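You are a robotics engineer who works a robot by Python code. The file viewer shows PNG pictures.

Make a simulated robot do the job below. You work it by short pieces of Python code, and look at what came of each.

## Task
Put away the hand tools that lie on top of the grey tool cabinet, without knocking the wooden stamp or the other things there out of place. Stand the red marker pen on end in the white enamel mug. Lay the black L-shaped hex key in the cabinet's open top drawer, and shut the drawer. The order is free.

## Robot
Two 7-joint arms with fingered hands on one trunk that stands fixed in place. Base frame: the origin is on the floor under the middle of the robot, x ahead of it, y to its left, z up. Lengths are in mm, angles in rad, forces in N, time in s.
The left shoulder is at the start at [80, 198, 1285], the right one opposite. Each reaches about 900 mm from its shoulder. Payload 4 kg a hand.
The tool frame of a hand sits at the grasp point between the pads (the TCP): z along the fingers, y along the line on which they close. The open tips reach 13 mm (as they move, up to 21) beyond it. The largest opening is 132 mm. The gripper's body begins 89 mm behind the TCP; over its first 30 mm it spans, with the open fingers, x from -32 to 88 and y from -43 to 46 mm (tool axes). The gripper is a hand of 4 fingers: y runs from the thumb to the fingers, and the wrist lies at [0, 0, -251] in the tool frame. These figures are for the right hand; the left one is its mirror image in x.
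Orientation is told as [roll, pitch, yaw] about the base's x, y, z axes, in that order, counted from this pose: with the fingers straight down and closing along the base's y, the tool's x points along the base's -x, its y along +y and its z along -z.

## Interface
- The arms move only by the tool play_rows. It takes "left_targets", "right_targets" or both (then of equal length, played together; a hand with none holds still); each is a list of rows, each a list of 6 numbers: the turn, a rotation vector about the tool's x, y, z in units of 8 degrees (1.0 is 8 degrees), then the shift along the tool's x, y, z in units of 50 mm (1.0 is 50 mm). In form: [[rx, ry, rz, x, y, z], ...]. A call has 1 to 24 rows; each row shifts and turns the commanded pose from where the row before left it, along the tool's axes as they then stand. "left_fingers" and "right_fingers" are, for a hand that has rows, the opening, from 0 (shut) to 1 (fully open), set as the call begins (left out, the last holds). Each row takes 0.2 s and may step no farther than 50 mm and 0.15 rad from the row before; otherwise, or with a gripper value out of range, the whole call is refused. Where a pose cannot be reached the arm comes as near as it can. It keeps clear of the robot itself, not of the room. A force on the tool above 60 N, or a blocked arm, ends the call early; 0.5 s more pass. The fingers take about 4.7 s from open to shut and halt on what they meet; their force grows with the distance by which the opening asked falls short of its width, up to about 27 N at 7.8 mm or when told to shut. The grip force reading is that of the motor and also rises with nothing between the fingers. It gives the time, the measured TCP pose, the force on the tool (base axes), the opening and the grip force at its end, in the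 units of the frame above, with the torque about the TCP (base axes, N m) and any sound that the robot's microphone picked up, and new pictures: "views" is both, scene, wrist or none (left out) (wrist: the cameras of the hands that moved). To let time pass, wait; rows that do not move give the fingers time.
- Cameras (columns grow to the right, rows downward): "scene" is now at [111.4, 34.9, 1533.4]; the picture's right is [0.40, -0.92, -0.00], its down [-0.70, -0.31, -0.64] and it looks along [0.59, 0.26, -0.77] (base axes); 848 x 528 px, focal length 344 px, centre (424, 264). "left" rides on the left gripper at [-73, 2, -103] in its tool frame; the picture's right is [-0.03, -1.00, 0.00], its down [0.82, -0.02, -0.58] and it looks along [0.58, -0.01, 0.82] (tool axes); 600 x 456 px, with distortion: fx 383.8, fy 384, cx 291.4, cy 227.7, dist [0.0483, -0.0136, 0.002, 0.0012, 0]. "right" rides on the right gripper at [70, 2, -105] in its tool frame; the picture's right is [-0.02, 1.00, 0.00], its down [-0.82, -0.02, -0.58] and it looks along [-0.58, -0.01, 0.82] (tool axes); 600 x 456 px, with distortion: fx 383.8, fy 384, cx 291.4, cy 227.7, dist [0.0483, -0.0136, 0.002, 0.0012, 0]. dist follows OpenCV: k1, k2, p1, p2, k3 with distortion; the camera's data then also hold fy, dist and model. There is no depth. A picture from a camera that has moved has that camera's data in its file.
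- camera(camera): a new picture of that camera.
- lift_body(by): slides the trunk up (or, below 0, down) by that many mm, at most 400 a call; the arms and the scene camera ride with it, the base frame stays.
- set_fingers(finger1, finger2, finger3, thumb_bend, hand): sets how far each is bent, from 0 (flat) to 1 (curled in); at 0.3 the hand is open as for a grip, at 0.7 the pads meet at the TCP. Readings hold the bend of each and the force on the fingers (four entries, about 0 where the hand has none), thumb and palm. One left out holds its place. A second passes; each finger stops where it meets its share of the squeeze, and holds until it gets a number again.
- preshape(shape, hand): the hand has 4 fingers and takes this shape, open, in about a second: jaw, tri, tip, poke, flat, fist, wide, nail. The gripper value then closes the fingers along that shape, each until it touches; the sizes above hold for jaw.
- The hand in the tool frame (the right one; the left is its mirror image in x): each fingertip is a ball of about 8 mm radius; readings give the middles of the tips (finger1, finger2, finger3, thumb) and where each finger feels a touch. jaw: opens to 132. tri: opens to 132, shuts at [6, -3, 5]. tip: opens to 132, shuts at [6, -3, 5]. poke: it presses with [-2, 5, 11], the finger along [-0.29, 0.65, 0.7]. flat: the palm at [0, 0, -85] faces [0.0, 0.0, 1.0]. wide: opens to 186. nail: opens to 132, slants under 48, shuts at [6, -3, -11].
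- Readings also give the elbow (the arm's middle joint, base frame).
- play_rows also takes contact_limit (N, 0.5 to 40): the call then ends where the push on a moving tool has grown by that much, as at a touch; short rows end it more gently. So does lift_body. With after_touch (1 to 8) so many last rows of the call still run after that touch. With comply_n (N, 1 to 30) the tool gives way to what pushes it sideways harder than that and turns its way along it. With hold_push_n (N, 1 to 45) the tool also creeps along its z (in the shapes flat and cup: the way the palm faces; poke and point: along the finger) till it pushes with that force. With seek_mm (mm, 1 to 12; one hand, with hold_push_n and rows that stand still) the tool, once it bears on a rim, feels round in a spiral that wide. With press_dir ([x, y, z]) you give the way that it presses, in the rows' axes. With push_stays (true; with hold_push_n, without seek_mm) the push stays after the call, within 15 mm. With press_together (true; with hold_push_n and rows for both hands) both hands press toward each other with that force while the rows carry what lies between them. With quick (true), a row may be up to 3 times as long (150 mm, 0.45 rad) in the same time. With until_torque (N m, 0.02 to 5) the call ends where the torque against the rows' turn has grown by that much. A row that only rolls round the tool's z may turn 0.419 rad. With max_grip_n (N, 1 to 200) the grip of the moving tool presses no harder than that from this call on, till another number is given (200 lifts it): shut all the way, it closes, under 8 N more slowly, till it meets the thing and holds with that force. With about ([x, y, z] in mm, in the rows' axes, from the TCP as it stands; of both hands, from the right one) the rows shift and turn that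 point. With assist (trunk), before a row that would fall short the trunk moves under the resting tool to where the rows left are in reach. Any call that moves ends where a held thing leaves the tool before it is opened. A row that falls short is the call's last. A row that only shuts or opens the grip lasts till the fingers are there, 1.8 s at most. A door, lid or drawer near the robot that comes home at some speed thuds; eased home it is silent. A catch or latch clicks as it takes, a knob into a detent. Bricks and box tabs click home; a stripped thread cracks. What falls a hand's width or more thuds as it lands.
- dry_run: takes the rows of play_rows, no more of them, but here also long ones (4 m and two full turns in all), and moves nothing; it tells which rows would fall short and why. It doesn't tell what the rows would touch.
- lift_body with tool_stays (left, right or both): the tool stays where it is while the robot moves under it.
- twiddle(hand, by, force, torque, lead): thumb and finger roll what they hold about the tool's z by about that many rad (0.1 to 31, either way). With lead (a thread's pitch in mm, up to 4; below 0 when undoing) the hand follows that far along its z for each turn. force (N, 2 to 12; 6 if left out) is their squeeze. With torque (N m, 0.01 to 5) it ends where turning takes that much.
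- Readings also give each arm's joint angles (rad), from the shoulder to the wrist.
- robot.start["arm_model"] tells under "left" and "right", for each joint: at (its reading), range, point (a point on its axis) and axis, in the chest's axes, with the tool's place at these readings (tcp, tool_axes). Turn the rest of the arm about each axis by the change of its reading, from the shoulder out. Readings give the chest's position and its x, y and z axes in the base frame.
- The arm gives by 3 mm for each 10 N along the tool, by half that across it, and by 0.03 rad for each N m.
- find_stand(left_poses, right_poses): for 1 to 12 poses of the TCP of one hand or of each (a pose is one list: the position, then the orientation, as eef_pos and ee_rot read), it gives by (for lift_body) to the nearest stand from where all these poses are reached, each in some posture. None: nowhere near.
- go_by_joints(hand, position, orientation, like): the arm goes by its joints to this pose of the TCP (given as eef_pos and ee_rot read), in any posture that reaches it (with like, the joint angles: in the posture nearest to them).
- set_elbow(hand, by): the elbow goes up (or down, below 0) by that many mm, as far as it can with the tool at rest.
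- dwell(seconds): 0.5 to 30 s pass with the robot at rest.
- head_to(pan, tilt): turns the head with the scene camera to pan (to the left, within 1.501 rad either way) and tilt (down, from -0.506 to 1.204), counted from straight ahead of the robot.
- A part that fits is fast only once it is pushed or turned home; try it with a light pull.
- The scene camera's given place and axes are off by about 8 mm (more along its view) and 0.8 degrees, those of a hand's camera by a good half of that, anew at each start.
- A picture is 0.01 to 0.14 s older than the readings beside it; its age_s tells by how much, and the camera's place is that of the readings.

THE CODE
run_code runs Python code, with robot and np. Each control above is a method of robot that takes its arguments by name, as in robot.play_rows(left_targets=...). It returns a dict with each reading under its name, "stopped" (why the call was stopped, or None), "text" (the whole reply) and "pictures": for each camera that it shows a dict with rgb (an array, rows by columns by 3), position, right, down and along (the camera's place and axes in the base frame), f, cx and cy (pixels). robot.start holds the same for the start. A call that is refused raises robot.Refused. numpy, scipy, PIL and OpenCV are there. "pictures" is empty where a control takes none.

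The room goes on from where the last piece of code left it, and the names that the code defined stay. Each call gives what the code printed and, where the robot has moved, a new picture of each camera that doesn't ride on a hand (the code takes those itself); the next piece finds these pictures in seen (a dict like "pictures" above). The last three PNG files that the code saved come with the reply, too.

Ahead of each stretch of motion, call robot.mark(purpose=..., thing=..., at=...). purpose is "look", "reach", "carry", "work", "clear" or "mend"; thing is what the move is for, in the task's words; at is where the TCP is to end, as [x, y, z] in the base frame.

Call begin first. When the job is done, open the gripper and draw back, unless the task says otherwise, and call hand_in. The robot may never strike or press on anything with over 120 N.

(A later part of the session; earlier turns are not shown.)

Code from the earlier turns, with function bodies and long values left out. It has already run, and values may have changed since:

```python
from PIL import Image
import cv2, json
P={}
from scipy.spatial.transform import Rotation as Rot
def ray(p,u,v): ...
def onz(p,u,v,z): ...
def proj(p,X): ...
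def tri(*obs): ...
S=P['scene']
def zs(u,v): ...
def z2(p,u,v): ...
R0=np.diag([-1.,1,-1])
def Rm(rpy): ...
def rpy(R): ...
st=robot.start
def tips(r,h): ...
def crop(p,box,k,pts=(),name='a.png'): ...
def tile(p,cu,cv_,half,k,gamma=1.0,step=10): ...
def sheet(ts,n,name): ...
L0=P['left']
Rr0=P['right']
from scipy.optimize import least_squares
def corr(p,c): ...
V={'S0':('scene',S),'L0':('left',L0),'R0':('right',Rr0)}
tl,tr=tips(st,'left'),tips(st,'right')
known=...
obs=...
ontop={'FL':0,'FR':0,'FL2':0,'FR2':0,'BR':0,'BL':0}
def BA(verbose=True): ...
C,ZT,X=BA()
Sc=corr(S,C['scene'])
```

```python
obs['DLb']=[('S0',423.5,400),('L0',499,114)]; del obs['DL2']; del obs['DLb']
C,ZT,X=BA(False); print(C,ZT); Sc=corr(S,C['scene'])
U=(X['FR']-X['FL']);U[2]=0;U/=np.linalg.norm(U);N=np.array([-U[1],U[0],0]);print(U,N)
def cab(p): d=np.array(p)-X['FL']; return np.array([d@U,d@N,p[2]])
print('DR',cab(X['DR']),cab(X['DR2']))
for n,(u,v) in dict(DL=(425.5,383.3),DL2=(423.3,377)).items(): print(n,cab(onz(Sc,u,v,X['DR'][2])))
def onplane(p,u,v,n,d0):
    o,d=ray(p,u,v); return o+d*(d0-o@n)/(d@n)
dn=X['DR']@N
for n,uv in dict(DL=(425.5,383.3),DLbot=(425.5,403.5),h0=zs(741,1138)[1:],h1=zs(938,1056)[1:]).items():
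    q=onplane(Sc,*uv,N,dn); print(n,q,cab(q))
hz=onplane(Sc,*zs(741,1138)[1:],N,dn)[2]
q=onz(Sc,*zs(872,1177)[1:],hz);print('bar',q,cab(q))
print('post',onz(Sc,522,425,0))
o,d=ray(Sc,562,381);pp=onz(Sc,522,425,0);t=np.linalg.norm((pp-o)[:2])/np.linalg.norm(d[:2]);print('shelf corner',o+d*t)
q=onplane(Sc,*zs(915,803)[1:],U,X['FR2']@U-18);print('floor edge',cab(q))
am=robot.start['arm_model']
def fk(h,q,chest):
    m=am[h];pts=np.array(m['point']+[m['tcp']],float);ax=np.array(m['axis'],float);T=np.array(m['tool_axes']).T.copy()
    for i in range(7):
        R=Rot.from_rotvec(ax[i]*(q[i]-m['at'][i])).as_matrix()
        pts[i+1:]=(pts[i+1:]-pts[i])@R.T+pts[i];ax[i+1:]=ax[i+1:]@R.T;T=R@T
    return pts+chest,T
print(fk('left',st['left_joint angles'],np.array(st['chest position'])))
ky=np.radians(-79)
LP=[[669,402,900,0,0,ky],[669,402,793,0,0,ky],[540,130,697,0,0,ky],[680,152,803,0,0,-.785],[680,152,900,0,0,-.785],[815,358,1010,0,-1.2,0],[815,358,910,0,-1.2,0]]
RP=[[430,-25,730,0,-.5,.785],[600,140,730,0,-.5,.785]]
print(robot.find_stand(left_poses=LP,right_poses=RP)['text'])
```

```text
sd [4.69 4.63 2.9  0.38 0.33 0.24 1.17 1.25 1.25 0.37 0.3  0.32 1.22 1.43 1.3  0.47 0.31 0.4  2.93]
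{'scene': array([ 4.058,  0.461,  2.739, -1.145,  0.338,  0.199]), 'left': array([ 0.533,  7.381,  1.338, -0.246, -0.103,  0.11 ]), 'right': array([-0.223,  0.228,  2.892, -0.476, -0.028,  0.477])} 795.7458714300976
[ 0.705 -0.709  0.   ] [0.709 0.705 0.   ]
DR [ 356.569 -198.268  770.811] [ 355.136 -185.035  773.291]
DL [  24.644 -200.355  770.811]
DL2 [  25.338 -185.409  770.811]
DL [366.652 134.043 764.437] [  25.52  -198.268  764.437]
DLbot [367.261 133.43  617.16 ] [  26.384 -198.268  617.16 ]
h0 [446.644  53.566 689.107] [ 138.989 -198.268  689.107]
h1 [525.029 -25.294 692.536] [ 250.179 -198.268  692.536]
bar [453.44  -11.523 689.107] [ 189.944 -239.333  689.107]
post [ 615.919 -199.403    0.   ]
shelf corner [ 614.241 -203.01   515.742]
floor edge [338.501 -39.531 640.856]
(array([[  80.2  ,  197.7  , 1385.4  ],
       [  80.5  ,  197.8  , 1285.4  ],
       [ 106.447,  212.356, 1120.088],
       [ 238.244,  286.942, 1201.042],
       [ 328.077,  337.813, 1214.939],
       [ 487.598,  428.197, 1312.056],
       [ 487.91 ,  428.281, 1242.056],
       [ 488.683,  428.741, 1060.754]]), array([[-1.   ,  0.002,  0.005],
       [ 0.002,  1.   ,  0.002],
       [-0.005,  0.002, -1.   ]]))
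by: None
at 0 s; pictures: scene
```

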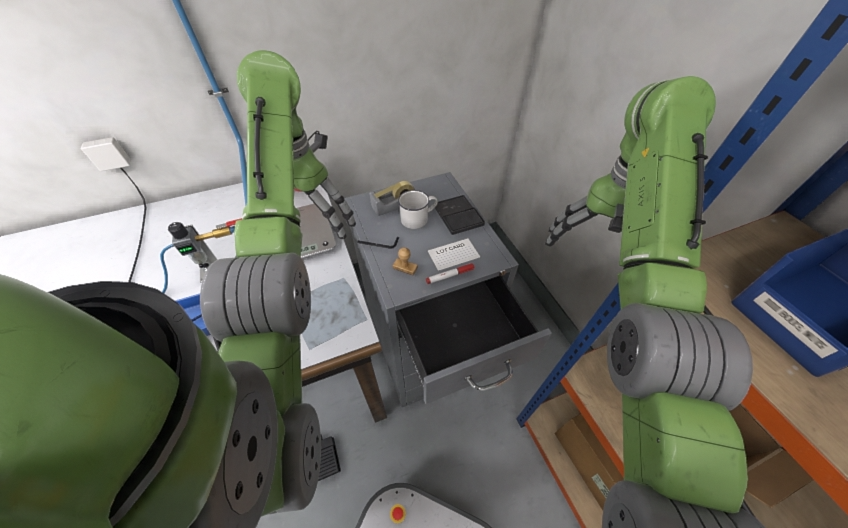

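```python
for p in LP: print(p,robot.find_stand(left_poses=[p])['text'])
for p in RP: print(p,robot.find_stand(right_poses=[p])['text'])
def ik(h,pos,R,q0,cz):
    lo,hi=np.array(am[h]['range']).T; ch=np.array([6,1.5,cz-3.5])
    def f(q):
        p,T=fk(h,q,ch); return np.r_[p[7]-pos,250*Rot.from_matrix(T@R.T).as_rotvec(),.5*(q-q0)]
    s=least_squares(f,np.clip(q0,lo+1e-3,hi-1e-3),bounds=(lo,hi),max_nfev=60)
    return s.x,np.linalg.norm(s.fun[:6])
def interp(p0,Ra,p1,Rb,n):
    rv=Rot.from_matrix(Rb@Ra.T).as_rotvec()
    return [(p0+(p1-p0)*t,Rot.from_rotvec(rv*t).as_matrix()@Ra) for t in np.arange(1,n+1)/n]
def chain(h,poses,cz,q=None,n=8):
    q=np.array(st[h+'_joint angles'] if q is None else q); p,R=fk(h,q,np.array([6,1.5,cz-3.5]));p=p[7]
    for ps in poses:
        p1=np.array(ps[:3],float);R1=Rm(ps[3:]);em=0
        for pp,RR in interp(p,R,p1,R1,n):
            q,e=ik(h,pp,RR,q,cz);em=max(em,e)
        p,R=p1,R1;pts=fk(h,q,np.array([6,1.5,cz-3.5]))[0]
        print(np.round(ps,2),'q',q.round(2),'e %.0f max %.0f'%(e,em),'j3',pts[2].round(),'j4',pts[3].round(),'w',pts[5].round())
    return q
LP[2][2]=640
for cz in (1135,1085):
    print(cz);chain('left',LP,cz);chain('right',RP,cz)
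```

```text
[669, 402, 900, 0, 0, np.float64(-1.3788101090755203)] by: None
[669, 402, 793, 0, 0, np.float64(-1.3788101090755203)] by: None
[540, 130, 697, 0, 0, np.float64(-1.3788101090755203)] by: -100.0
[680, 152, 803, 0, 0, -0.785] by: -200.0
[680, 152, 900, 0, 0, -0.785] by: -100.0
[815, 358, 1010, 0, -1.2, 0] by: -200.0
[815, 358, 910, 0, -1.2, 0] by: -300.0
[430, -25, 730, 0, -0.5, 0.785] by: 0.0
[600, 140, 730, 0, -0.5, 0.785] by: -200.0
1135
[669.   402.   900.     0.     0.    -1.38] q [ 0.33  1.16  0.2   0.61  1.05 -2.59  0.91] e 0 max 0 j3 [ 228.  248. 1066.] j4 [ 390.  305. 1066.] w [ 669.  402. 1151.]
[669.   402.   793.     0.     0.    -1.38] q [ 0.33  1.09  0.01  0.69  0.81 -2.25  0.66] e 0 max 0 j3 [ 223.  247. 1055.] j4 [ 380.  301. 1012.] w [ 669.  402. 1044.]
[540.   130.   640.     0.     0.    -1.38] q [-0.15  0.26  0.27  1.31  0.87 -2.34  1.21] e 0 max 0 j3 [125. 192. 970.] j4 [240. 175. 843.] w [540. 130. 891.]
[680.   152.   803.     0.     0.    -0.78] q [-0.08  0.89  0.26  0.74  0.93 -2.43  1.79] e 0 max 0 j3 [ 212.  188. 1027.] j4 [380. 175. 992.] w [ 680.  152. 1054.]
[680.   152.   900.     0.     0.    -0.78] q [-0.08  0.96  0.5   0.55  1.15 -2.7   2.01] e 0 max 0 j3 [ 219.  187. 1036.] j4 [ 390.  174. 1054.] w [ 680.  152. 1151.]
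[ 815.   358.  1010.     0.    -1.2    0. ] q [ 0.31  0.65  0.35  1.24  0.68 -1.28  1.65] e 0 max 0 j3 [179. 229. 999.] j4 [332. 278. 939.] w [ 581.  358. 1101.]
[815.  358.  910.    0.   -1.2   0. ] q [ 0.31  0.55  0.24  1.23  0.65 -1.03  1.48] e 0 max 0 j3 [167. 225. 990.] j4 [305. 269. 898.] w [ 581.  358. 1001.]
[430.   -25.   730.     0.    -0.5    0.78] q [-0.32 -0.5   0.73  1.86  2.69  2.01  0.5 ] e 0 max 0 j3 [   6. -222.  984.] j4 [  77. -199.  829.] w [ 345. -110.  951.]
[600.   140.   730.     0.    -0.5    0.78] q [-0.53  0.33  0.47  1.11  2.74  1.71  0.8 ] e 0 max 0 j3 [ 130. -170.  973.] j4 [256. -96. 882.] w [515.  55. 951.]
1085
[669.   402.   900.     0.     0.    -1.38] q [ 0.33  1.26  0.23  0.52  1.15 -2.7   1.01] e 0 max 0 j3 [ 233.  250. 1031.] j4 [ 394.  306. 1053.] w [ 669.  402. 1151.]
[669.   402.   793.     0.     0.    -1.38] q [ 0.33  1.12  0.07  0.71  0.94 -2.44  0.79] e 0 max 0 j3 [ 225.  248. 1009.] j4 [385. 303. 981.] w [ 669.  402. 1044.]
[540.   130.   640.     0.     0.    -1.38] q [-0.15  0.19  0.5   1.26  1.03 -2.55  1.37] e 0 max 0 j3 [113. 193. 917.] j4 [247. 174. 811.] w [540. 130. 891.]
[680.   152.   803.     0.     0.    -0.78] q [-0.08  0.9   0.43  0.63  1.03 -2.56  1.89] e 0 max 0 j3 [213. 188. 978.] j4 [385. 175. 973.] w [ 680.  152. 1054.]
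[680.   152.   900.     0.     0.    -0.78] q [-0.08  1.05  0.61  0.37  1.19 -2.74  2.05] e 0 max 0 j3 [227. 187. 999.] j4 [ 391.  174. 1049.] w [ 680.  152. 1151.]
[ 815.   358.  1010.     0.    -1.2    0. ] q [ 0.31  0.69  0.47  1.16  0.7  -1.37  1.71] e 0 max 0 j3 [185. 231. 953.] j4 [345. 282. 919.] w [ 581.  358. 1101.]
[815.  358.  910.    0.   -1.2   0. ] q [ 0.31  0.56  0.37  1.2   0.66 -1.15  1.57] e 0 max 0 j3 [168. 225. 940.] j4 [316. 273. 869.] w [ 581.  358. 1001.]
[430.   -25.   730.     0.    -0.5    0.78] q [-0.32 -0.5   0.86  1.87  2.57  2.22  0.41] e 0 max 0 j3 [   7. -222.  934.] j4 [  96. -193.  790.] w [ 345. -110.  951.]
[600.   140.   730.     0.    -0.5    0.78] q [-0.53  0.35  0.55  1.13  2.67  1.87  0.74] e 0 max 0 j3 [ 132. -169.  924.] j4 [265. -91. 848.] w [515.  55. 951.]
at 0 s; pictures: scene
```

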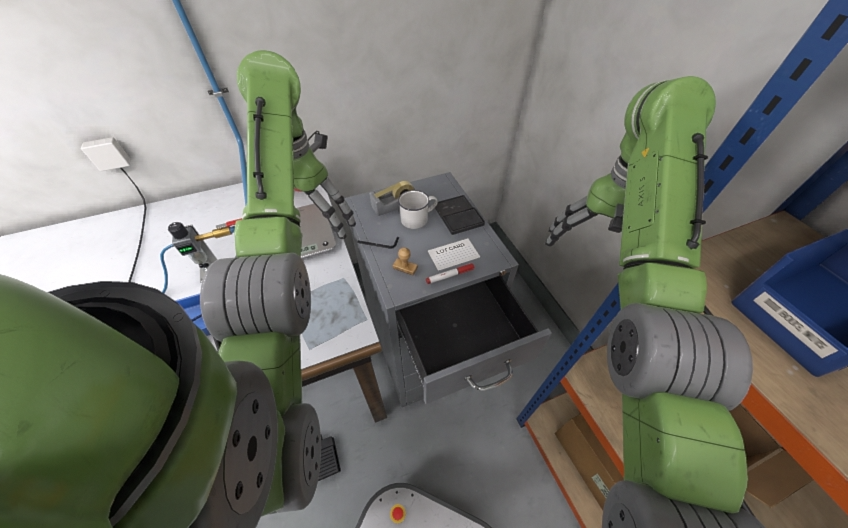

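```python
def rows_from(p,R,poses):
    out=[]
    for p1,R1 in poses:
        out.append(np.r_[np.degrees(Rot.from_matrix(R.T@R1).as_rotvec())/8,R.T@(p1-p)/50].tolist()); p,R=p1,R1
    return out
def pose(r,h): return np.array(r[h+'_eef_pos'],float),Rm(r[h+'_ee_rot'])
def PR(ps,dz=0): return np.array(ps[:3],float)+[0,0,dz],Rm(ps[3:])
for dz in (150,200):
    r=robot.dry_run(left_targets=rows_from(*pose(st,'left'),[PR(p,dz) for p in LP[:2]]));print(dz,r['text'])
    r=robot.dry_run(left_targets=rows_from(*pose(st,'left'),[PR(p,dz) for p in LP]));print(dz,r['text'])
for x in (660,650,640,630): print(x,robot.find_stand(left_poses=[[x,400,793,0,0,ky]])['text'])
```

```text
150 every row is in reach
left fingertips at the last pose, as now bent (base frame): [[744.0, 397.0, 940.0], [738.0, 433.0, 940.0], [592.0, 405.0, 939.0], [599.0, 369.0, 939.0]]
150 every row is in reach
left fingertips at the last pose, as now bent (base frame): [[825.0, 431.0, 1077.0], [812.0, 431.0, 1043.0], [812.0, 283.0, 1043.0], [825.0, 283.0, 1077.0]]
200 every row is in reach
left fingertips at the last pose, as now bent (base frame): [[744.0, 397.0, 990.0], [737.0, 433.0, 990.0], [592.0, 405.0, 989.0], [599.0, 369.0, 989.0]]
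200 every row is in reach
left fingertips at the last pose, as now bent (base frame): [[825.0, 431.0, 1127.0], [812.0, 431.0, 1093.0], [812.0, 283.0, 1093.0], [825.0, 283.0, 1127.0]]
660 by: None
650 by: -200.0
640 by: -200.0
630 by: -200.0
at 0 s; pictures: scene
```

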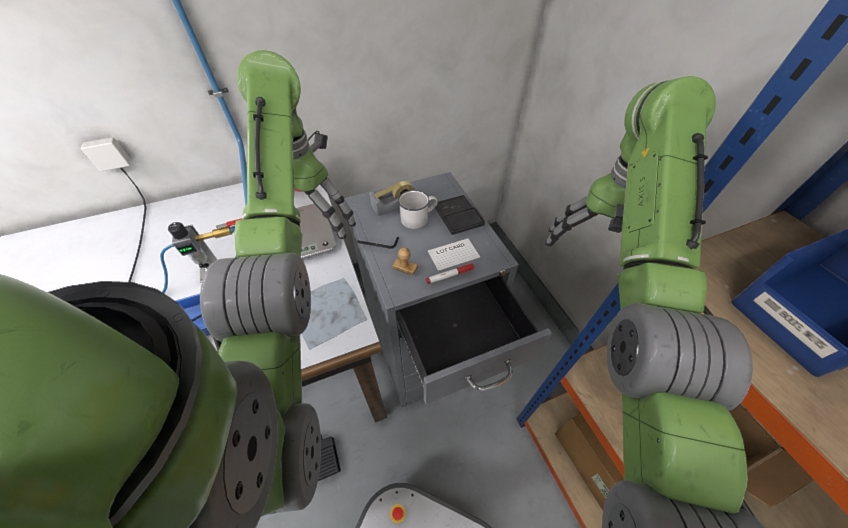

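```python
CMD={h:pose(st,h) for h in ('left','right')}
def line(h,p1,R1,step=40,ang=.13,n=None,frm=None):
    p0,Ra=frm or CMD[h]; p1=np.array(p1,float)
    n=n or max(1,int(np.ceil(max(np.linalg.norm(p1-p0)/step,np.linalg.norm(Rot.from_matrix(R1@Ra.T).as_rotvec())/ang))))
    return interp(p0,Ra,p1,R1,n)
def brief(r,h):
    print('t',r['time'],'stopped',r['stopped'],{k[len(h)+1:]:r[k] for k in r if k.startswith(h)},'chest',r.get('chest position'),{k:r[k] for k in r if 'sound' in k})
def play(h,poses,fingers=None,**kw):
    global last
    a={h+'_targets':rows_from(*CMD[h],poses)}
    if fingers is not None: a[h+'_fingers']=fingers
    r=robot.play_rows(**a,**kw); last=r
    CMD[h]=pose(r,h) if (r['stopped'] or 'hold_push_n' in kw or 'comply_n' in kw) else poses[-1]
    brief(r,h); return r
def snap(c,key):
    p=robot.camera(camera=c)['pictures'][c]; V[key]=(c,p); return p
robot.mark(purpose='reach',thing='black L-shaped hex key',at=[669,402,796])
r=robot.lift_body(by=-150); print(r['text'])
for h in CMD: CMD[h]=(CMD[h][0]+[0,0,-150],CMD[h][1])
S1=snap('scene','S1');L1=snap('left','L1');R1=snap('right','R1');st1=r
r=robot.preshape(shape='nail',hand='left');brief(r,'left')
Rk=Rm([0,0,ky])
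r=play('left',line('left',[669,405,885],Rk),fingers=0.2);st2=r
L2=snap('left','L2');S2=snap('scene','S2')
crop(corr(L2,C['left']),(0,0,600,456),2,np.r_[tips(r,'left'),[[656,468,799],[676,364,799],[717,370,799]]],'l.png')
crop(corr(S1,C['scene']),(300,110,620,410),4,[],'a.png')
crop(corr(R1,C['right']),(0,0,600,456),2,[X['FR']],'r.png')
```

```text
time: 2.4
left_eef_pos: [489.9, 430.6, 907.5]
left_ee_rot: [0.002, 0.003, 0.001]
left_force: [0.0, 0.3, 0.8]
left_moment: [-0.01, 0.04, 0.0]
left_finger_gap: 131.8
left_finger_force: 0.1
left_shape: jaw
left_bend: [0.3, 0.3, 0.3, 0.3]
left_finger forces: [0.0, 0.0, 0.0, 0.1, 0.0, 0.0]
left_fingertips: [[-17.7, 74.1, 4.8], [17.7, 73.8, 4.8], [17.6, -74.4, 4.9], [-17.6, -74.3, 4.5]]
left_joint angles: [0.517, 0.168, 1.653, 0.239, 1.288, -2.852, 2.342]
left_elbow: [238.9, 286.8, 1051.7]
right_eef_pos: [629.0, -90.3, 907.8]
right_ee_rot: [-0.002, 0.001, -0.001]
right_force: [-0.8, 0.8, 0.6]
right_moment: [0.0, -0.02, 0.03]
right_finger_gap: 132.1
right_finger_force: 0.0
right_shape: jaw
right_bend: [0.3, 0.3, 0.3, 0.3]
right_finger forces: [0.1, 0.0, 0.0, 0.0, 0.1, 0.0]
right_fingertips: [[18.0, 73.7, 6.3], [-17.7, 73.3, 4.5], [-17.4, -74.9, 5.8], [18.0, -74.1, 5.1]]
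right_joint angles: [-0.192, 0.667, 0.934, 0.466, 1.826, 2.88, 0.449]
right_elbow: [347.7, -145.6, 1048.0]
trunk travel left (down, up): [-544.0, 296.0]
chest position: [3.6, 1.5, 1139.2]
chest axes: [[1.0, 0.0, -0.0028], [0.0, 1.0, -0.0009], [0.0028, 0.0009, 1.0]]
head pan, tilt: [0.408, 0.873]
t 3.3 stopped None {'eef_pos': [490.3, 429.1, 907.0], 'ee_rot': [0.002, 0.003, 0.001], 'force': [-0.1, 0.5, -0.9], 'moment': [0.01, 0.01, -0.03], 'finger_gap': 131.8, 'finger_force': 0.0, 'shape': 'nail', 'bend': [0.3, 0.3, 0.3, 0.3], 'finger forces': [0.0, 0.1, 0.1, 0.0, 0.0, 0.0], 'fingertips': [[-17.7, 74.1, 4.8], [17.7, 73.8, 4.8], [17.6, -74.4, 4.9], [-17.6, -74.3, 4.5]], 'joint angles': [0.515, 0.168, 1.651, 0.241, 1.286, -2.85, 2.342], 'elbow': [237.2, 287.9, 1048.4]} chest [3.9, 1.6, 1139.2] {}
t 6.5 stopped None {'eef_pos': [668.6, 403.5, 886.1], 'ee_rot': [0.001, 0.002, -1.382], 'force': [-0.3, 0.3, 0.4], 'moment': [-0.01, 0.03, -0.05], 'finger_gap': 25.1, 'finger_force': 0.0, 'shape': 'nail', 'bend': [0.67, 0.67, 0.67, 0.51], 'finger forces': [0.0, 0.0, 0.1, 0.0, 0.0, 0.1], 'fingertips': [[-17.1, 20.7, -11.4], [18.0, 21.0, -10.8], [17.2, -20.5, -11.2], [-18.3, -20.8, -10.9]], 'joint angles': [0.337, 1.114, 0.208, 0.637, 1.023, -2.55, 0.876], 'elbow': [382.7, 304.8, 1059.5], "joints allow a turn about the tool's z of": [3.84, -2.269]} chest [4.5, 1.2, 1138.6] {}
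at 7 s; pictures: scene, l.png, a.png, r.png
```

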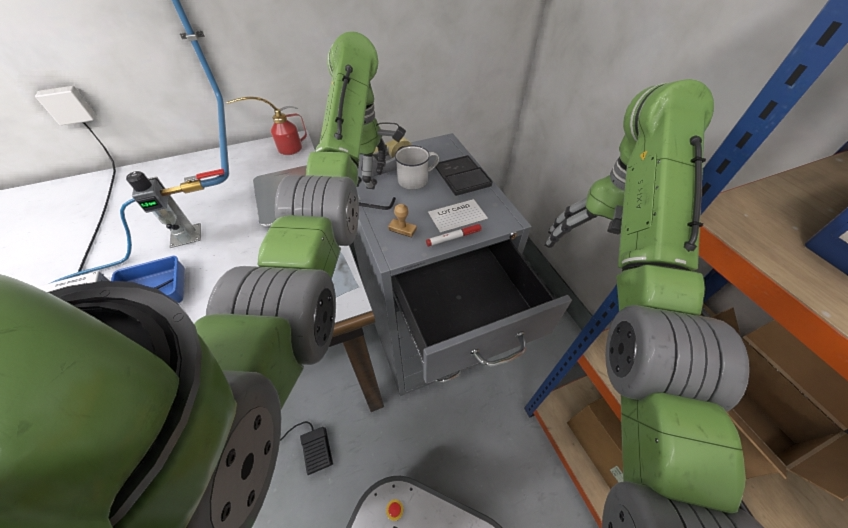

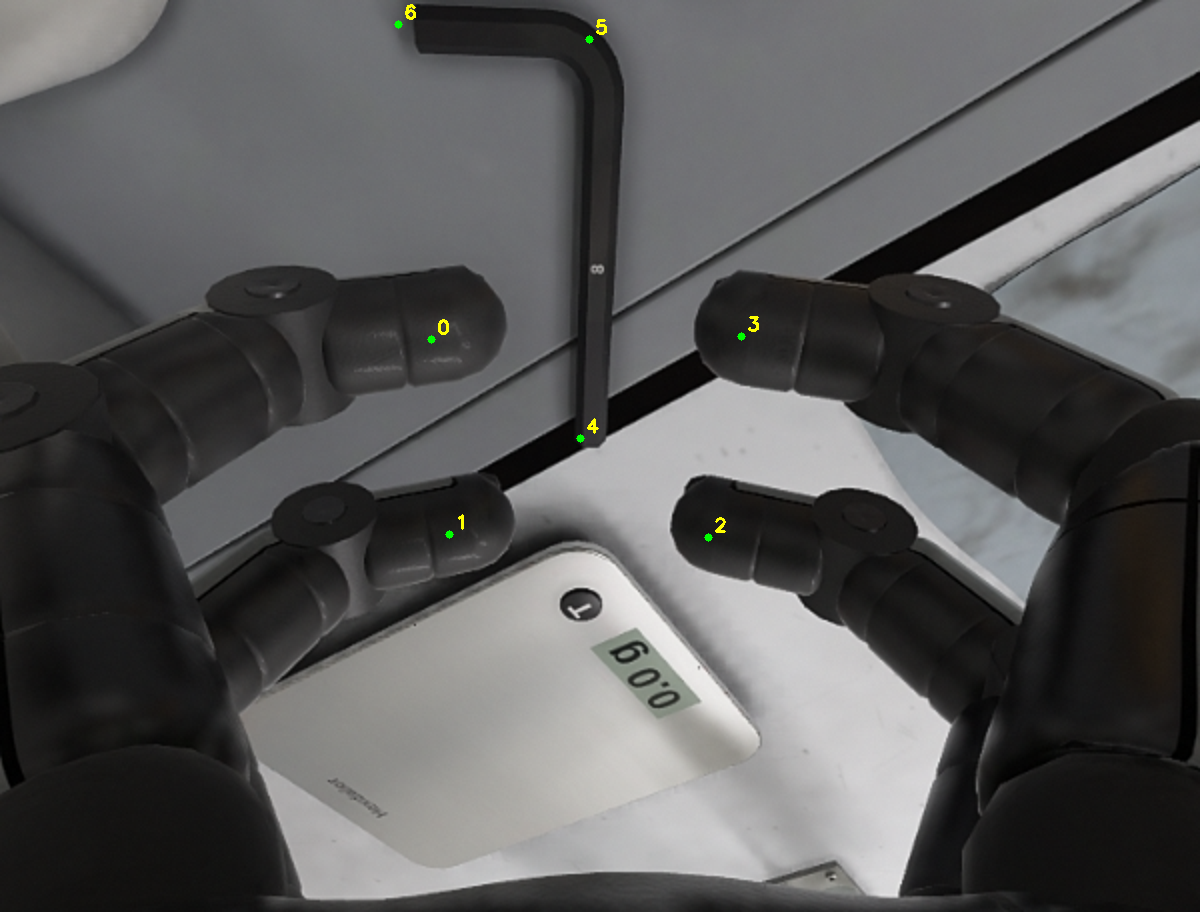

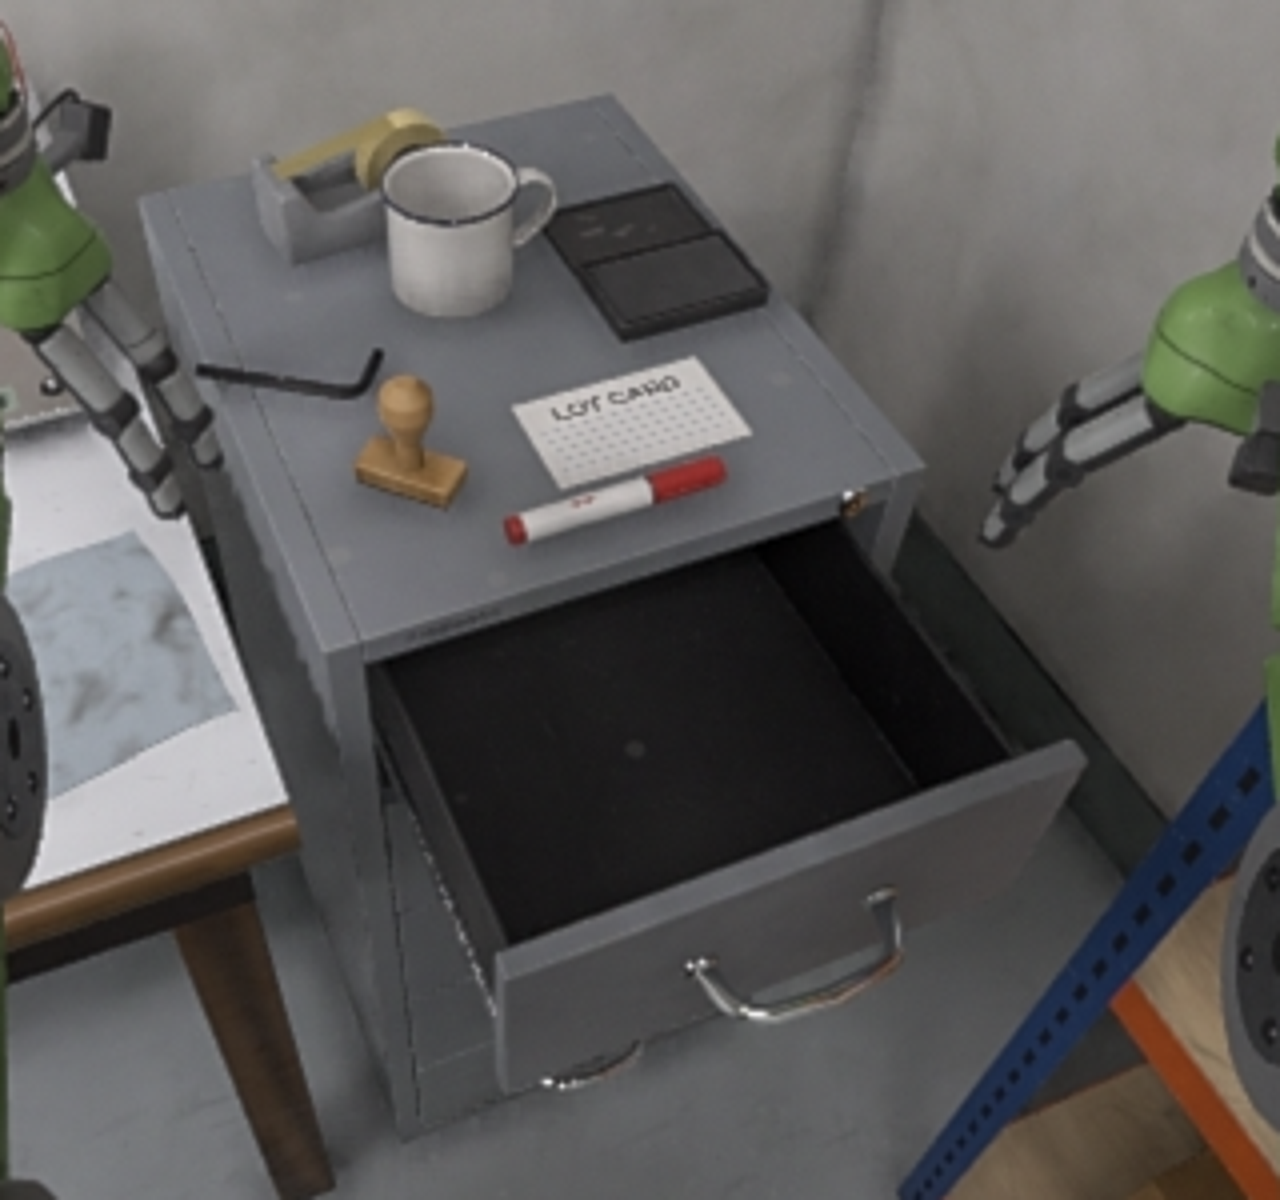

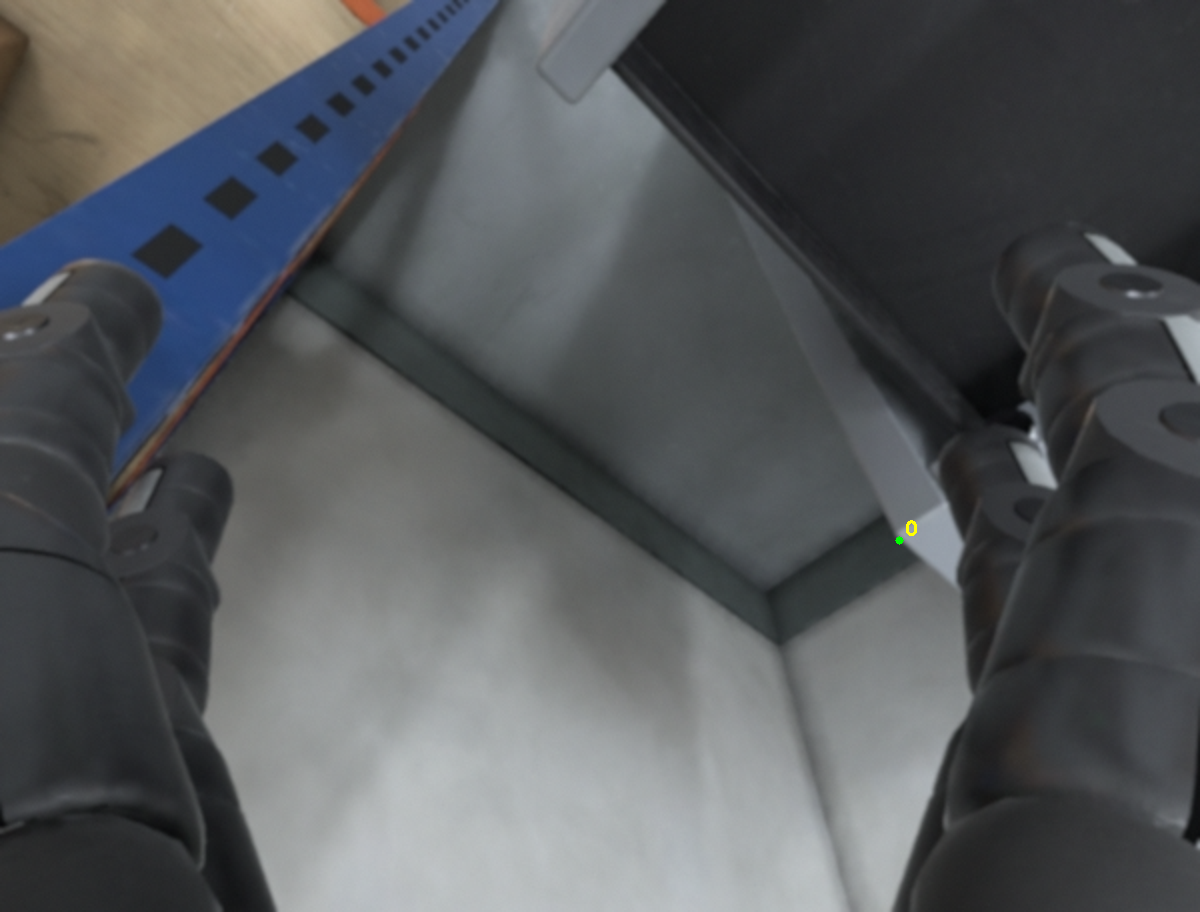

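```python
rr=robot.camera(camera='left');print(rr['text']);L2=rr['pictures']['left'];V['L2']=('left',L2)
print({k:v for k,v in L2.items() if k!='rgb'})
def toolpose(p,h):
    p0=L0 if h=='left' else Rr0; t0,Ra=pose(st,h)
    B0=np.c_[p0['right'],p0['down'],p0['along']];B=np.c_[p['right'],p['down'],p['along']]
    D=B@B0.T; return p['position']+D@(t0-p0['position']),D@Ra
tp,tR=toolpose(L2,'left');print(tp,rpy(tR))
def s1(u,v): return ('S1',300+(u+.5)/4-.5,110+(v+.5)/4-.5)
def h2(k,u,v): return (k,(u+.5)/2-.5,(v+.5)/2-.5)
obs['FL']+=[s1(328,653)];obs['FR']+=[s1(926,466),h2('R1',897,538)];obs['FL2']+=[s1(361,644)];obs['BR']+=[s1(611,93)];obs['BL']+=[s1(139,197)]
obs['DR']+=[s1(1088,761),h2('R1',537,66)];obs['DR2']+=[s1(1071,739),h2('R1',572,104)]
obs['tab']+=[s1(290,802)];obs['cl1']+=[s1(238,709)];obs['capb']+=[s1(651,488)]
obs['key8']=[h2('L2',597,269),s1(286,379)+(1.,),('S0',)+zs(284,470)[1:]+(1.,)];ontop['key8']=8
obs['key0']=[h2('L2',591,441)+(2.,),s1(197,370),('S0',)+zs(188,458)[1:]];ontop['key0']=4
obs['key1']=[h2('L2',416,29)+(2.,),s1(379,352),('S0',)+zs(391,438)[1:]];ontop['key1']=4
obs['spot']=[s1(635,748),('S0',)+zs(674,875)[1:]]
obs['hd0']=[s1(698,966),('S0',)+zs(741,1138)[1:]];obs['hd1']=[s1(881,896),('S0',)+zs(938,1056)[1:]]
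for i,(a,b) in enumerate([((511,405),(540,500)),((694,356),(740,442)),((752,433),(801,535)),((559,489),(590,602))]):
    obs['card%d'%i]=[s1(*a),('S0',)+zs(*b)[1:]];ontop['card%d'%i]=.5
C,ZT,X=BA();print(C,ZT)
Lc=corr(L2,C['left'])
a=onz(Lc,*h2('',591,430)[1:],ZT+4);b=onz(Lc,*h2('',603,110)[1:],ZT+4);c=onz(Lc,*h2('',540,33)[1:],ZT+4);print(a,b,c,np.degrees(np.arctan2(*(b-a)[1::-1])))
print('width',np.linalg.norm(onz(Lc,*h2('',582,130)[1:],ZT+4)-onz(Lc,*h2('',624,130)[1:],ZT+4)))
crop(Lc,(150,0,450,300),4,np.r_[tp+np.array(st2['left_fingertips'])@tR.T,[a,b,c]],'l.png')
```

```text
taken
{'position': array([683.8, 333.5, 987.1]), 'right': array([-0.977, -0.213, -0.003]), 'down': array([-0.175,  0.796,  0.579]), 'along': array([-0.121,  0.566, -0.815]), 'f': 383.8, 'cx': 291.4, 'cy': 227.7, 'fy': 384.0, 'dist': array([ 0.048, -0.014,  0.002,  0.001,  0.   ]), 'model': 'radial', 'age_s': 0.024}
[666.479 405.208 885.733] [ 0.003  0.003 -1.381]
tip S0 [ 0.7 -0.7]
tip S0 [-0.1 -0.7]
tip S0 [ 0.3 -0.6]
tip S0 [ 1.4 -1. ]
tip L0 [ 2.  -0.4]
tip L0 [2.6 0.4]
tip L0 [0.5 0.9]
tip L0 [-0.7  2.6]
tip R0 [ 2.  -3.3]
tip R0 [-1.8 -3.9]
tip R0 [-1.9  1.6]
tip R0 [-2.7 -2.3]
FL [488.2 291.4 794.8] [('S0', [0.2, -0.1]), ('L0', [0.5, -0.0]), ('S1', [-0.9, 0.0])]
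FR [755.2  23.7 794.9] [('S0', [-0.2, 0.1]), ('R0', [-0.2, 0.2]), ('S1', [0.2, 0.3]), ('R1', [0.4, 0.1])]
FL2 [503.1 276.8 794.8] [('S0', [-0.1, 0.3]), ('L0', [0.1, 0.2]), ('S1', [0.0, -0.7])]
FR2 [739.3  39.3 794.9] [('S0', [-0.1, 0.2]), ('R0', [-0.1, 0.2])]
DR [ 597.8 -100.6  771.6] [('S0', [-0.1, -0.0]), ('R0', [-0.1, -1.2]), ('S1', [-0.3, -0.1]), ('R1', [-0.2, 0.6])]
DR2 [607.2 -90.8 772.9] [('S0', [0.2, 0.0]), ('R0', [-0.4, 0.1]), ('S1', [0.1, 0.1]), ('R1', [0.6, -0.0])]
tab [422.7 284.1 745.2] [('S0', [-0.0, -0.1]), ('L0', [0.3, -0.2]), ('S1', [-0.3, 0.1])]
cl1 [465.2 338.8 746. ] [('S0', [0.4, -0.1]), ('L0', [-0.7, 0.4]), ('S1', [0.3, -0.1])]
cl2 [334.8 427.  746.4] [('S0', [0.3, 0.0]), ('L0', [-0.4, 0.2])]
estop [138.  127.9 243.6] [('S0', [0.0, -0.0]), ('L0', [-0.0, 0.0])]
capb [657.5 166.3 811.4] [('S0', [0.0, 0.2]), ('R0', [0.2, 0.3]), ('S1', [0.1, 0.1])]
BR [1068.1  341.   794.9] [('S0', [0.1, -0.1]), ('S1', [-0.0, -0.0])]
BL [803.7 607.1 794.9] [('S0', [-0.3, 0.2]), ('S1', [0.2, -0.1])]
key8 [663.4 413.3 802.9] [('L2', [-0.1, -0.2]), ('S1', [-1.4, 0.1]), ('S0', [-0.3, -0.1])]
key0 [653.  468.7 799. ] [('L2', [-0.5, 0.1]), ('S1', [-0.2, 0.3]), ('S0', [0.2, 0.0])]
key1 [713.5 370.  798.9] [('L2', [-0.3, -0.6]), ('S1', [-0.2, 0.4]), ('S0', [-0.2, -0.2])]
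spot [591.9 139.2 647.6] [('S1', [-0.0, -0.0]), ('S0', [0.0, 0.0])]
hd0 [436.1  53.7 711.5] [('S1', [0.3, 0.1]), ('S0', [-0.3, -0.1])]
hd1 [518.2 -24.7 703.2] [('S1', [-0.0, -0.0]), ('S0', [0.1, 0.0])]
card0 [706.1 273.5 795.4] [('S1', [0.3, 0.1]), ('S0', [-0.3, -0.1])]
card1 [794.2 183.2 795.4] [('S1', [-0.0, 0.3]), ('S0', [0.0, -0.3])]
card2 [740.5 128.8 795.4] [('S1', [-0.2, 0.2]), ('S0', [0.2, -0.2])]
card3 [650.1 219.8 795.4] [('S1', [0.0, 0.2]), ('S0', [-0.0, -0.2])]
sd [3.44 2.85 2.21 0.19 0.23 0.19 1.12 1.32 1.26 0.38 0.26 0.31 1.06 1.03 1.32 0.21 0.23 0.28 1.84]
{'scene': array([ 4.766, -0.386,  2.196, -1.283,  0.245,  0.192]), 'left': array([ 0.235,  6.689,  1.061, -0.477, -0.116,  0.187]), 'right': array([ 0.149,  1.183,  2.559, -0.19 , -0.032,  0.368])} 794.9024267019377
[653.554 464.697 798.902] [670.002 377.382 798.902] [686.923 365.23  798.902] -79.33168290643688
width 9.82526996104475
at 7 s; pictures: l.png
```

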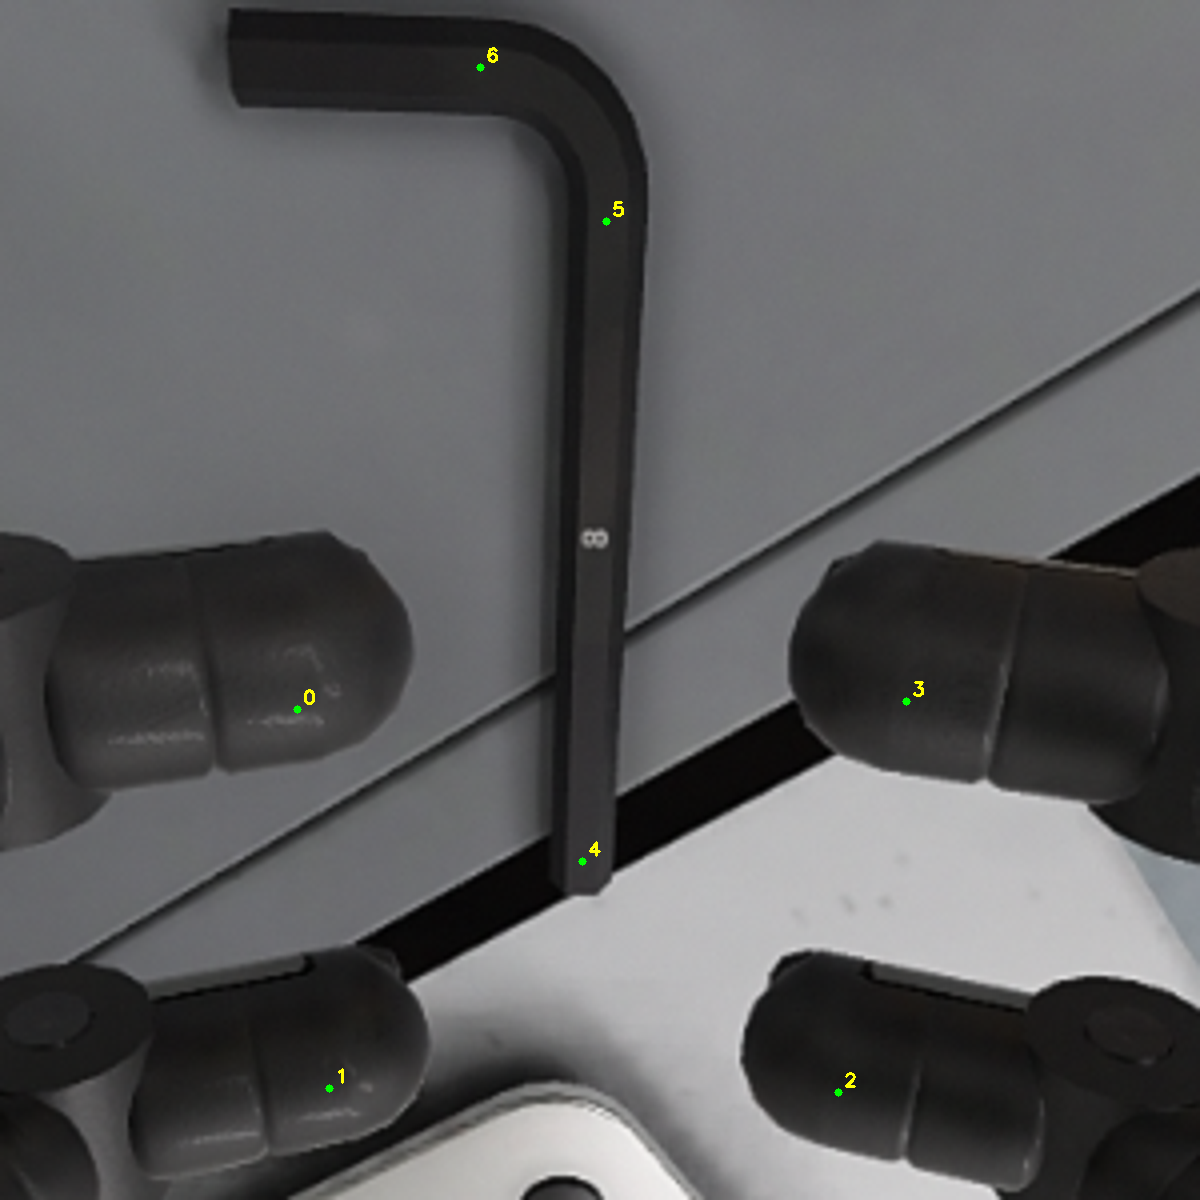

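```python
robot.mark(purpose='reach',thing='black L-shaped hex key',at=[665,407,794])
ps=line('left',[665,407,812],Rk,step=26)+[(np.array([665,407,804.]),Rk),(np.array([665,407,800.]),Rk)]
r=play('left',ps,fingers=0.155,views='wrist');L3=r['pictures']['left'];V['L3']=('left',L3)
crop(corr(L3,C['left']),(0,0,600,456),2,np.r_[tips(r,'left'),[X['key8'],X['key0']]],'l.png')
```

```text
t 7.9 stopped None {'eef_pos': [665.1, 406.1, 800.0], 'ee_rot': [-0.001, 0.001, -1.381], 'force': [0.3, 0.3, -0.6], 'moment': [0.05, -0.04, 0.0], 'finger_gap': 19.2, 'finger_force': 0.0, 'shape': 'nail', 'bend': [0.69, 0.69, 0.69, 0.54], 'finger forces': [0.0, 0.0, 0.0, 0.1, 0.1, 0.0], 'fingertips': [[-18.7, 18.0, -11.1], [18.2, 17.6, -11.0], [18.7, -18.0, -9.9], [-17.3, -17.4, -11.3]], 'joint angles': [0.342, 1.045, 0.077, 0.7, 0.833, -2.29, 0.681], 'elbow': [374.9, 303.1, 1014.6], "joints allow a turn about the tool's z of": [3.665, -2.443]} chest [4.5, 1.3, 1138.7] {}
at 8 s; pictures: scene, l.png
```

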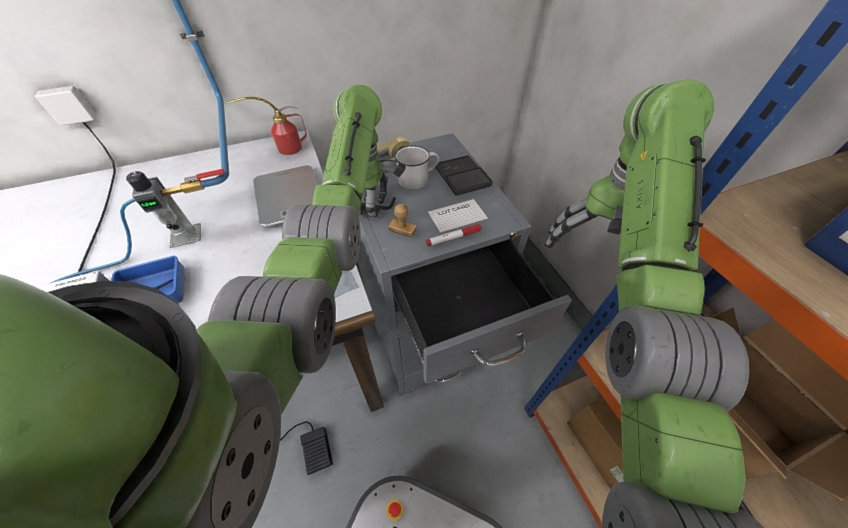

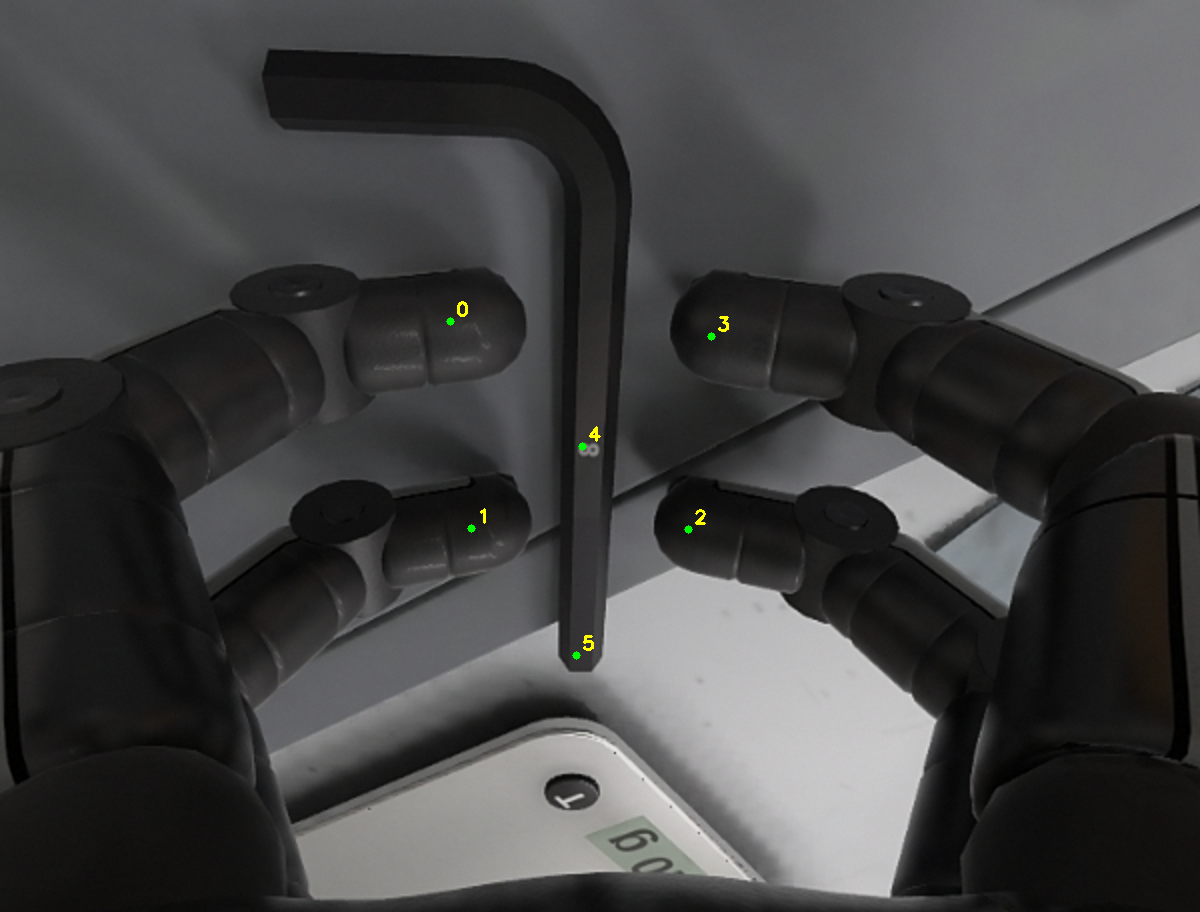

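```python
def still(h,n): return [CMD[h]]*n
r=play('left',still('left',4),hold_push_n=3)
if r['left_force'][2]>1.5:
    r=play('left',still('left',5),fingers=0,max_grip_n=6,hold_push_n=3,views='wrist')
    print(r['text'])
    crop(r['pictures']['left'],(0,0,600,456),2,[],'l.png')
else: print(r['text'])
```

```text
t 9.0 stopped None {'eef_pos': [665.4, 405.9, 796.9], 'ee_rot': [0.001, 0.001, -1.381], 'force': [-0.1, 1.2, 1.1], 'mean force': [-0.05, 0.19, 0.19], 'moment': [-0.02, -0.01, -0.01], 'finger_gap': 19.3, 'finger_force': 0.0, 'shape': 'nail', 'bend': [0.69, 0.69, 0.69, 0.54], 'finger forces': [0.2, 0.0, 0.2, 0.0, 0.9, 0.0], 'fingertips': [[-18.7, 18.0, -11.1], [18.2, 17.6, -11.0], [18.7, -18.0, -9.9], [-17.3, -17.4, -11.3]], 'touch': [None, None, None, [-19.2, -16.9, -2.7]], 'joint angles': [0.342, 1.044, 0.072, 0.7, 0.824, -2.276, 0.674], 'elbow': [372.8, 300.1, 1012.3], "joints allow a turn about the tool's z of": [3.665, -2.443]} chest [4.2, 1.2, 1138.7] {}
time: 9.0
left_eef_pos: [665.4, 405.9, 796.9]
left_ee_rot: [0.001, 0.001, -1.381]
left_force: [-0.1, 1.2, 1.1]
left_mean force: [-0.05, 0.19, 0.19]
left_moment: [-0.02, -0.01, -0.01]
left_finger_gap: 19.3
left_finger_force: 0.0
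left_shape: nail
left_bend: [0.69, 0.69, 0.69, 0.54]
left_finger forces: [0.2, 0.0, 0.2, 0.0, 0.9, 0.0]
left_fingertips: [[-18.7, 18.0, -11.1], [18.2, 17.6, -11.0], [18.7, -18.0, -9.9], [-17.3, -17.4, -11.3]]
left_touch: [-, -, -, [-19.2, -16.9, -2.7]]
left_joint angles: [0.342, 1.044, 0.072, 0.7, 0.824, -2.276, 0.674]
left_elbow: [372.8, 300.1, 1012.3]
right_eef_pos: [629.4, -90.2, 907.5]
right_ee_rot: [-0.002, 0.001, -0.001]
right_force: [-0.6, 0.0, 0.3]
right_mean force: [0.02, 0.12, 0.06]
right_moment: [0.02, -0.04, 0.01]
right_finger_gap: 132.1
right_finger_force: 0.1
right_shape: jaw
right_bend: [0.3, 0.3, 0.3, 0.3]
right_finger forces: [0.1, 0.0, 0.0, 0.0, 0.0, 0.1]
right_fingertips: [[18.0, 73.7, 6.3], [-17.7, 73.3, 4.5], [-17.4, -74.9, 5.8], [18.0, -74.1, 5.1]]
right_joint angles: [-0.192, 0.663, 0.939, 0.464, 1.826, 2.882, 0.445]
right_elbow: [344.0, -145.3, 1050.7]
left joints allow a turn about the tool's z of: [3.665, -2.443]
trunk travel left (down, up): [-548.0, 292.0]
chest position: [4.2, 1.2, 1138.7]
chest axes: [[1.0, 0.0, -0.0035], [0.0, 1.0, -0.001], [0.0035, 0.001, 1.0]]
head pan, tilt: [0.408, 0.873]
at 9 s; pictures: scene
```

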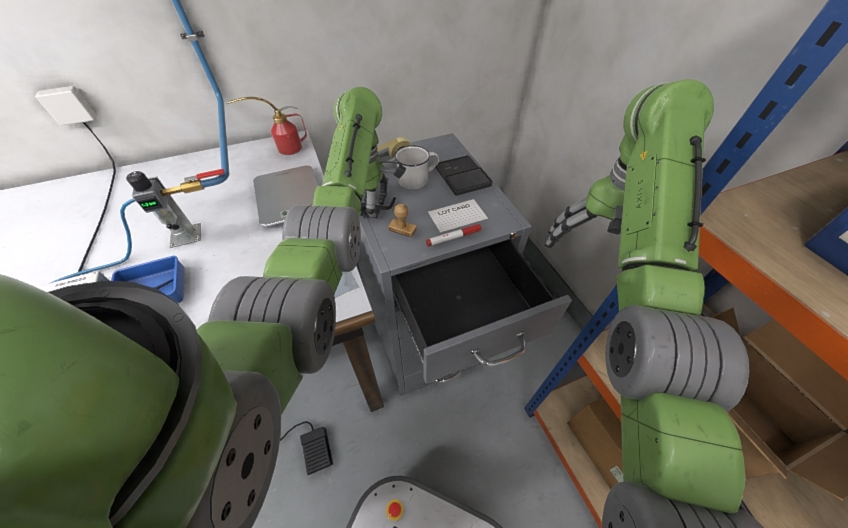

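```python
r=play('left',still('left',3),hold_push_n=3)
r=play('left',still('left',5),fingers=0,max_grip_n=6,hold_push_n=3,views='wrist')
crop(r['pictures']['left'],(0,0,600,456),2,[],'l.png')
```

```text
t 10.0 stopped None {'eef_pos': [665.5, 405.9, 796.8], 'ee_rot': [0.001, 0.001, -1.381], 'force': [-0.1, -0.6, 2.4], 'mean force': [-0.5, -0.6, 2.78], 'moment': [0.03, 0.01, 0.04], 'finger_gap': 20.7, 'finger_force': 0.0, 'shape': 'nail', 'bend': [0.7, 0.7, 0.69, 0.53], 'finger forces': [0.6, 0.6, 1.1, 0.0, 0.4, 0.1], 'fingertips': [[-18.7, 18.0, -11.1], [18.2, 17.6, -11.0], [18.7, -18.0, -9.9], [-17.3, -17.4, -11.3]], 'touch': [[-18.6, 17.3, -3.1], [18.1, 17.3, -3.1], [17.1, -17.0, -3.5], None], 'joint angles': [0.342, 1.045, 0.07, 0.698, 0.822, -2.272, 0.67], 'elbow': [372.8, 300.1, 1012.3], "joints allow a turn about the tool's z of": [3.665, -2.443]} chest [4.1, 0.9, 1138.7] {}
t 12.0 stopped None {'eef_pos': [665.4, 406.2, 796.7], 'ee_rot': [0.001, 0.001, -1.379], 'force': [-0.2, -0.5, 2.8], 'mean force': [0.43, -0.04, 2.83], 'moment': [-0.01, -0.01, 0.02], 'finger_gap': 5.6, 'finger_force': 4.8, 'shape': 'nail', 'bend': [0.74, 0.74, 0.74, 0.58], 'finger forces': [3.3, 4.0, 4.8, 0.1, 2.2, 0.1], 'fingertips': [[-17.5, 9.5, -12.4], [17.7, 9.3, -11.4], [17.1, -10.3, -10.7], [-18.4, -11.2, -11.8]], 'touch': [[-18.1, 2.4, -7.5], [18.2, 4.7, -8.0], [17.9, -5.2, -8.0], [-19.4, -5.0, -9.0]], 'joint angles': [0.342, 1.045, 0.07, 0.698, 0.82, -2.272, 0.67], 'elbow': [372.8, 300.1, 1012.3], "joints allow a turn about the tool's z of": [3.665, -2.443]} chest [4.1, 1.0, 1138.7] {}
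at 12 s; pictures: scene, l.png
```

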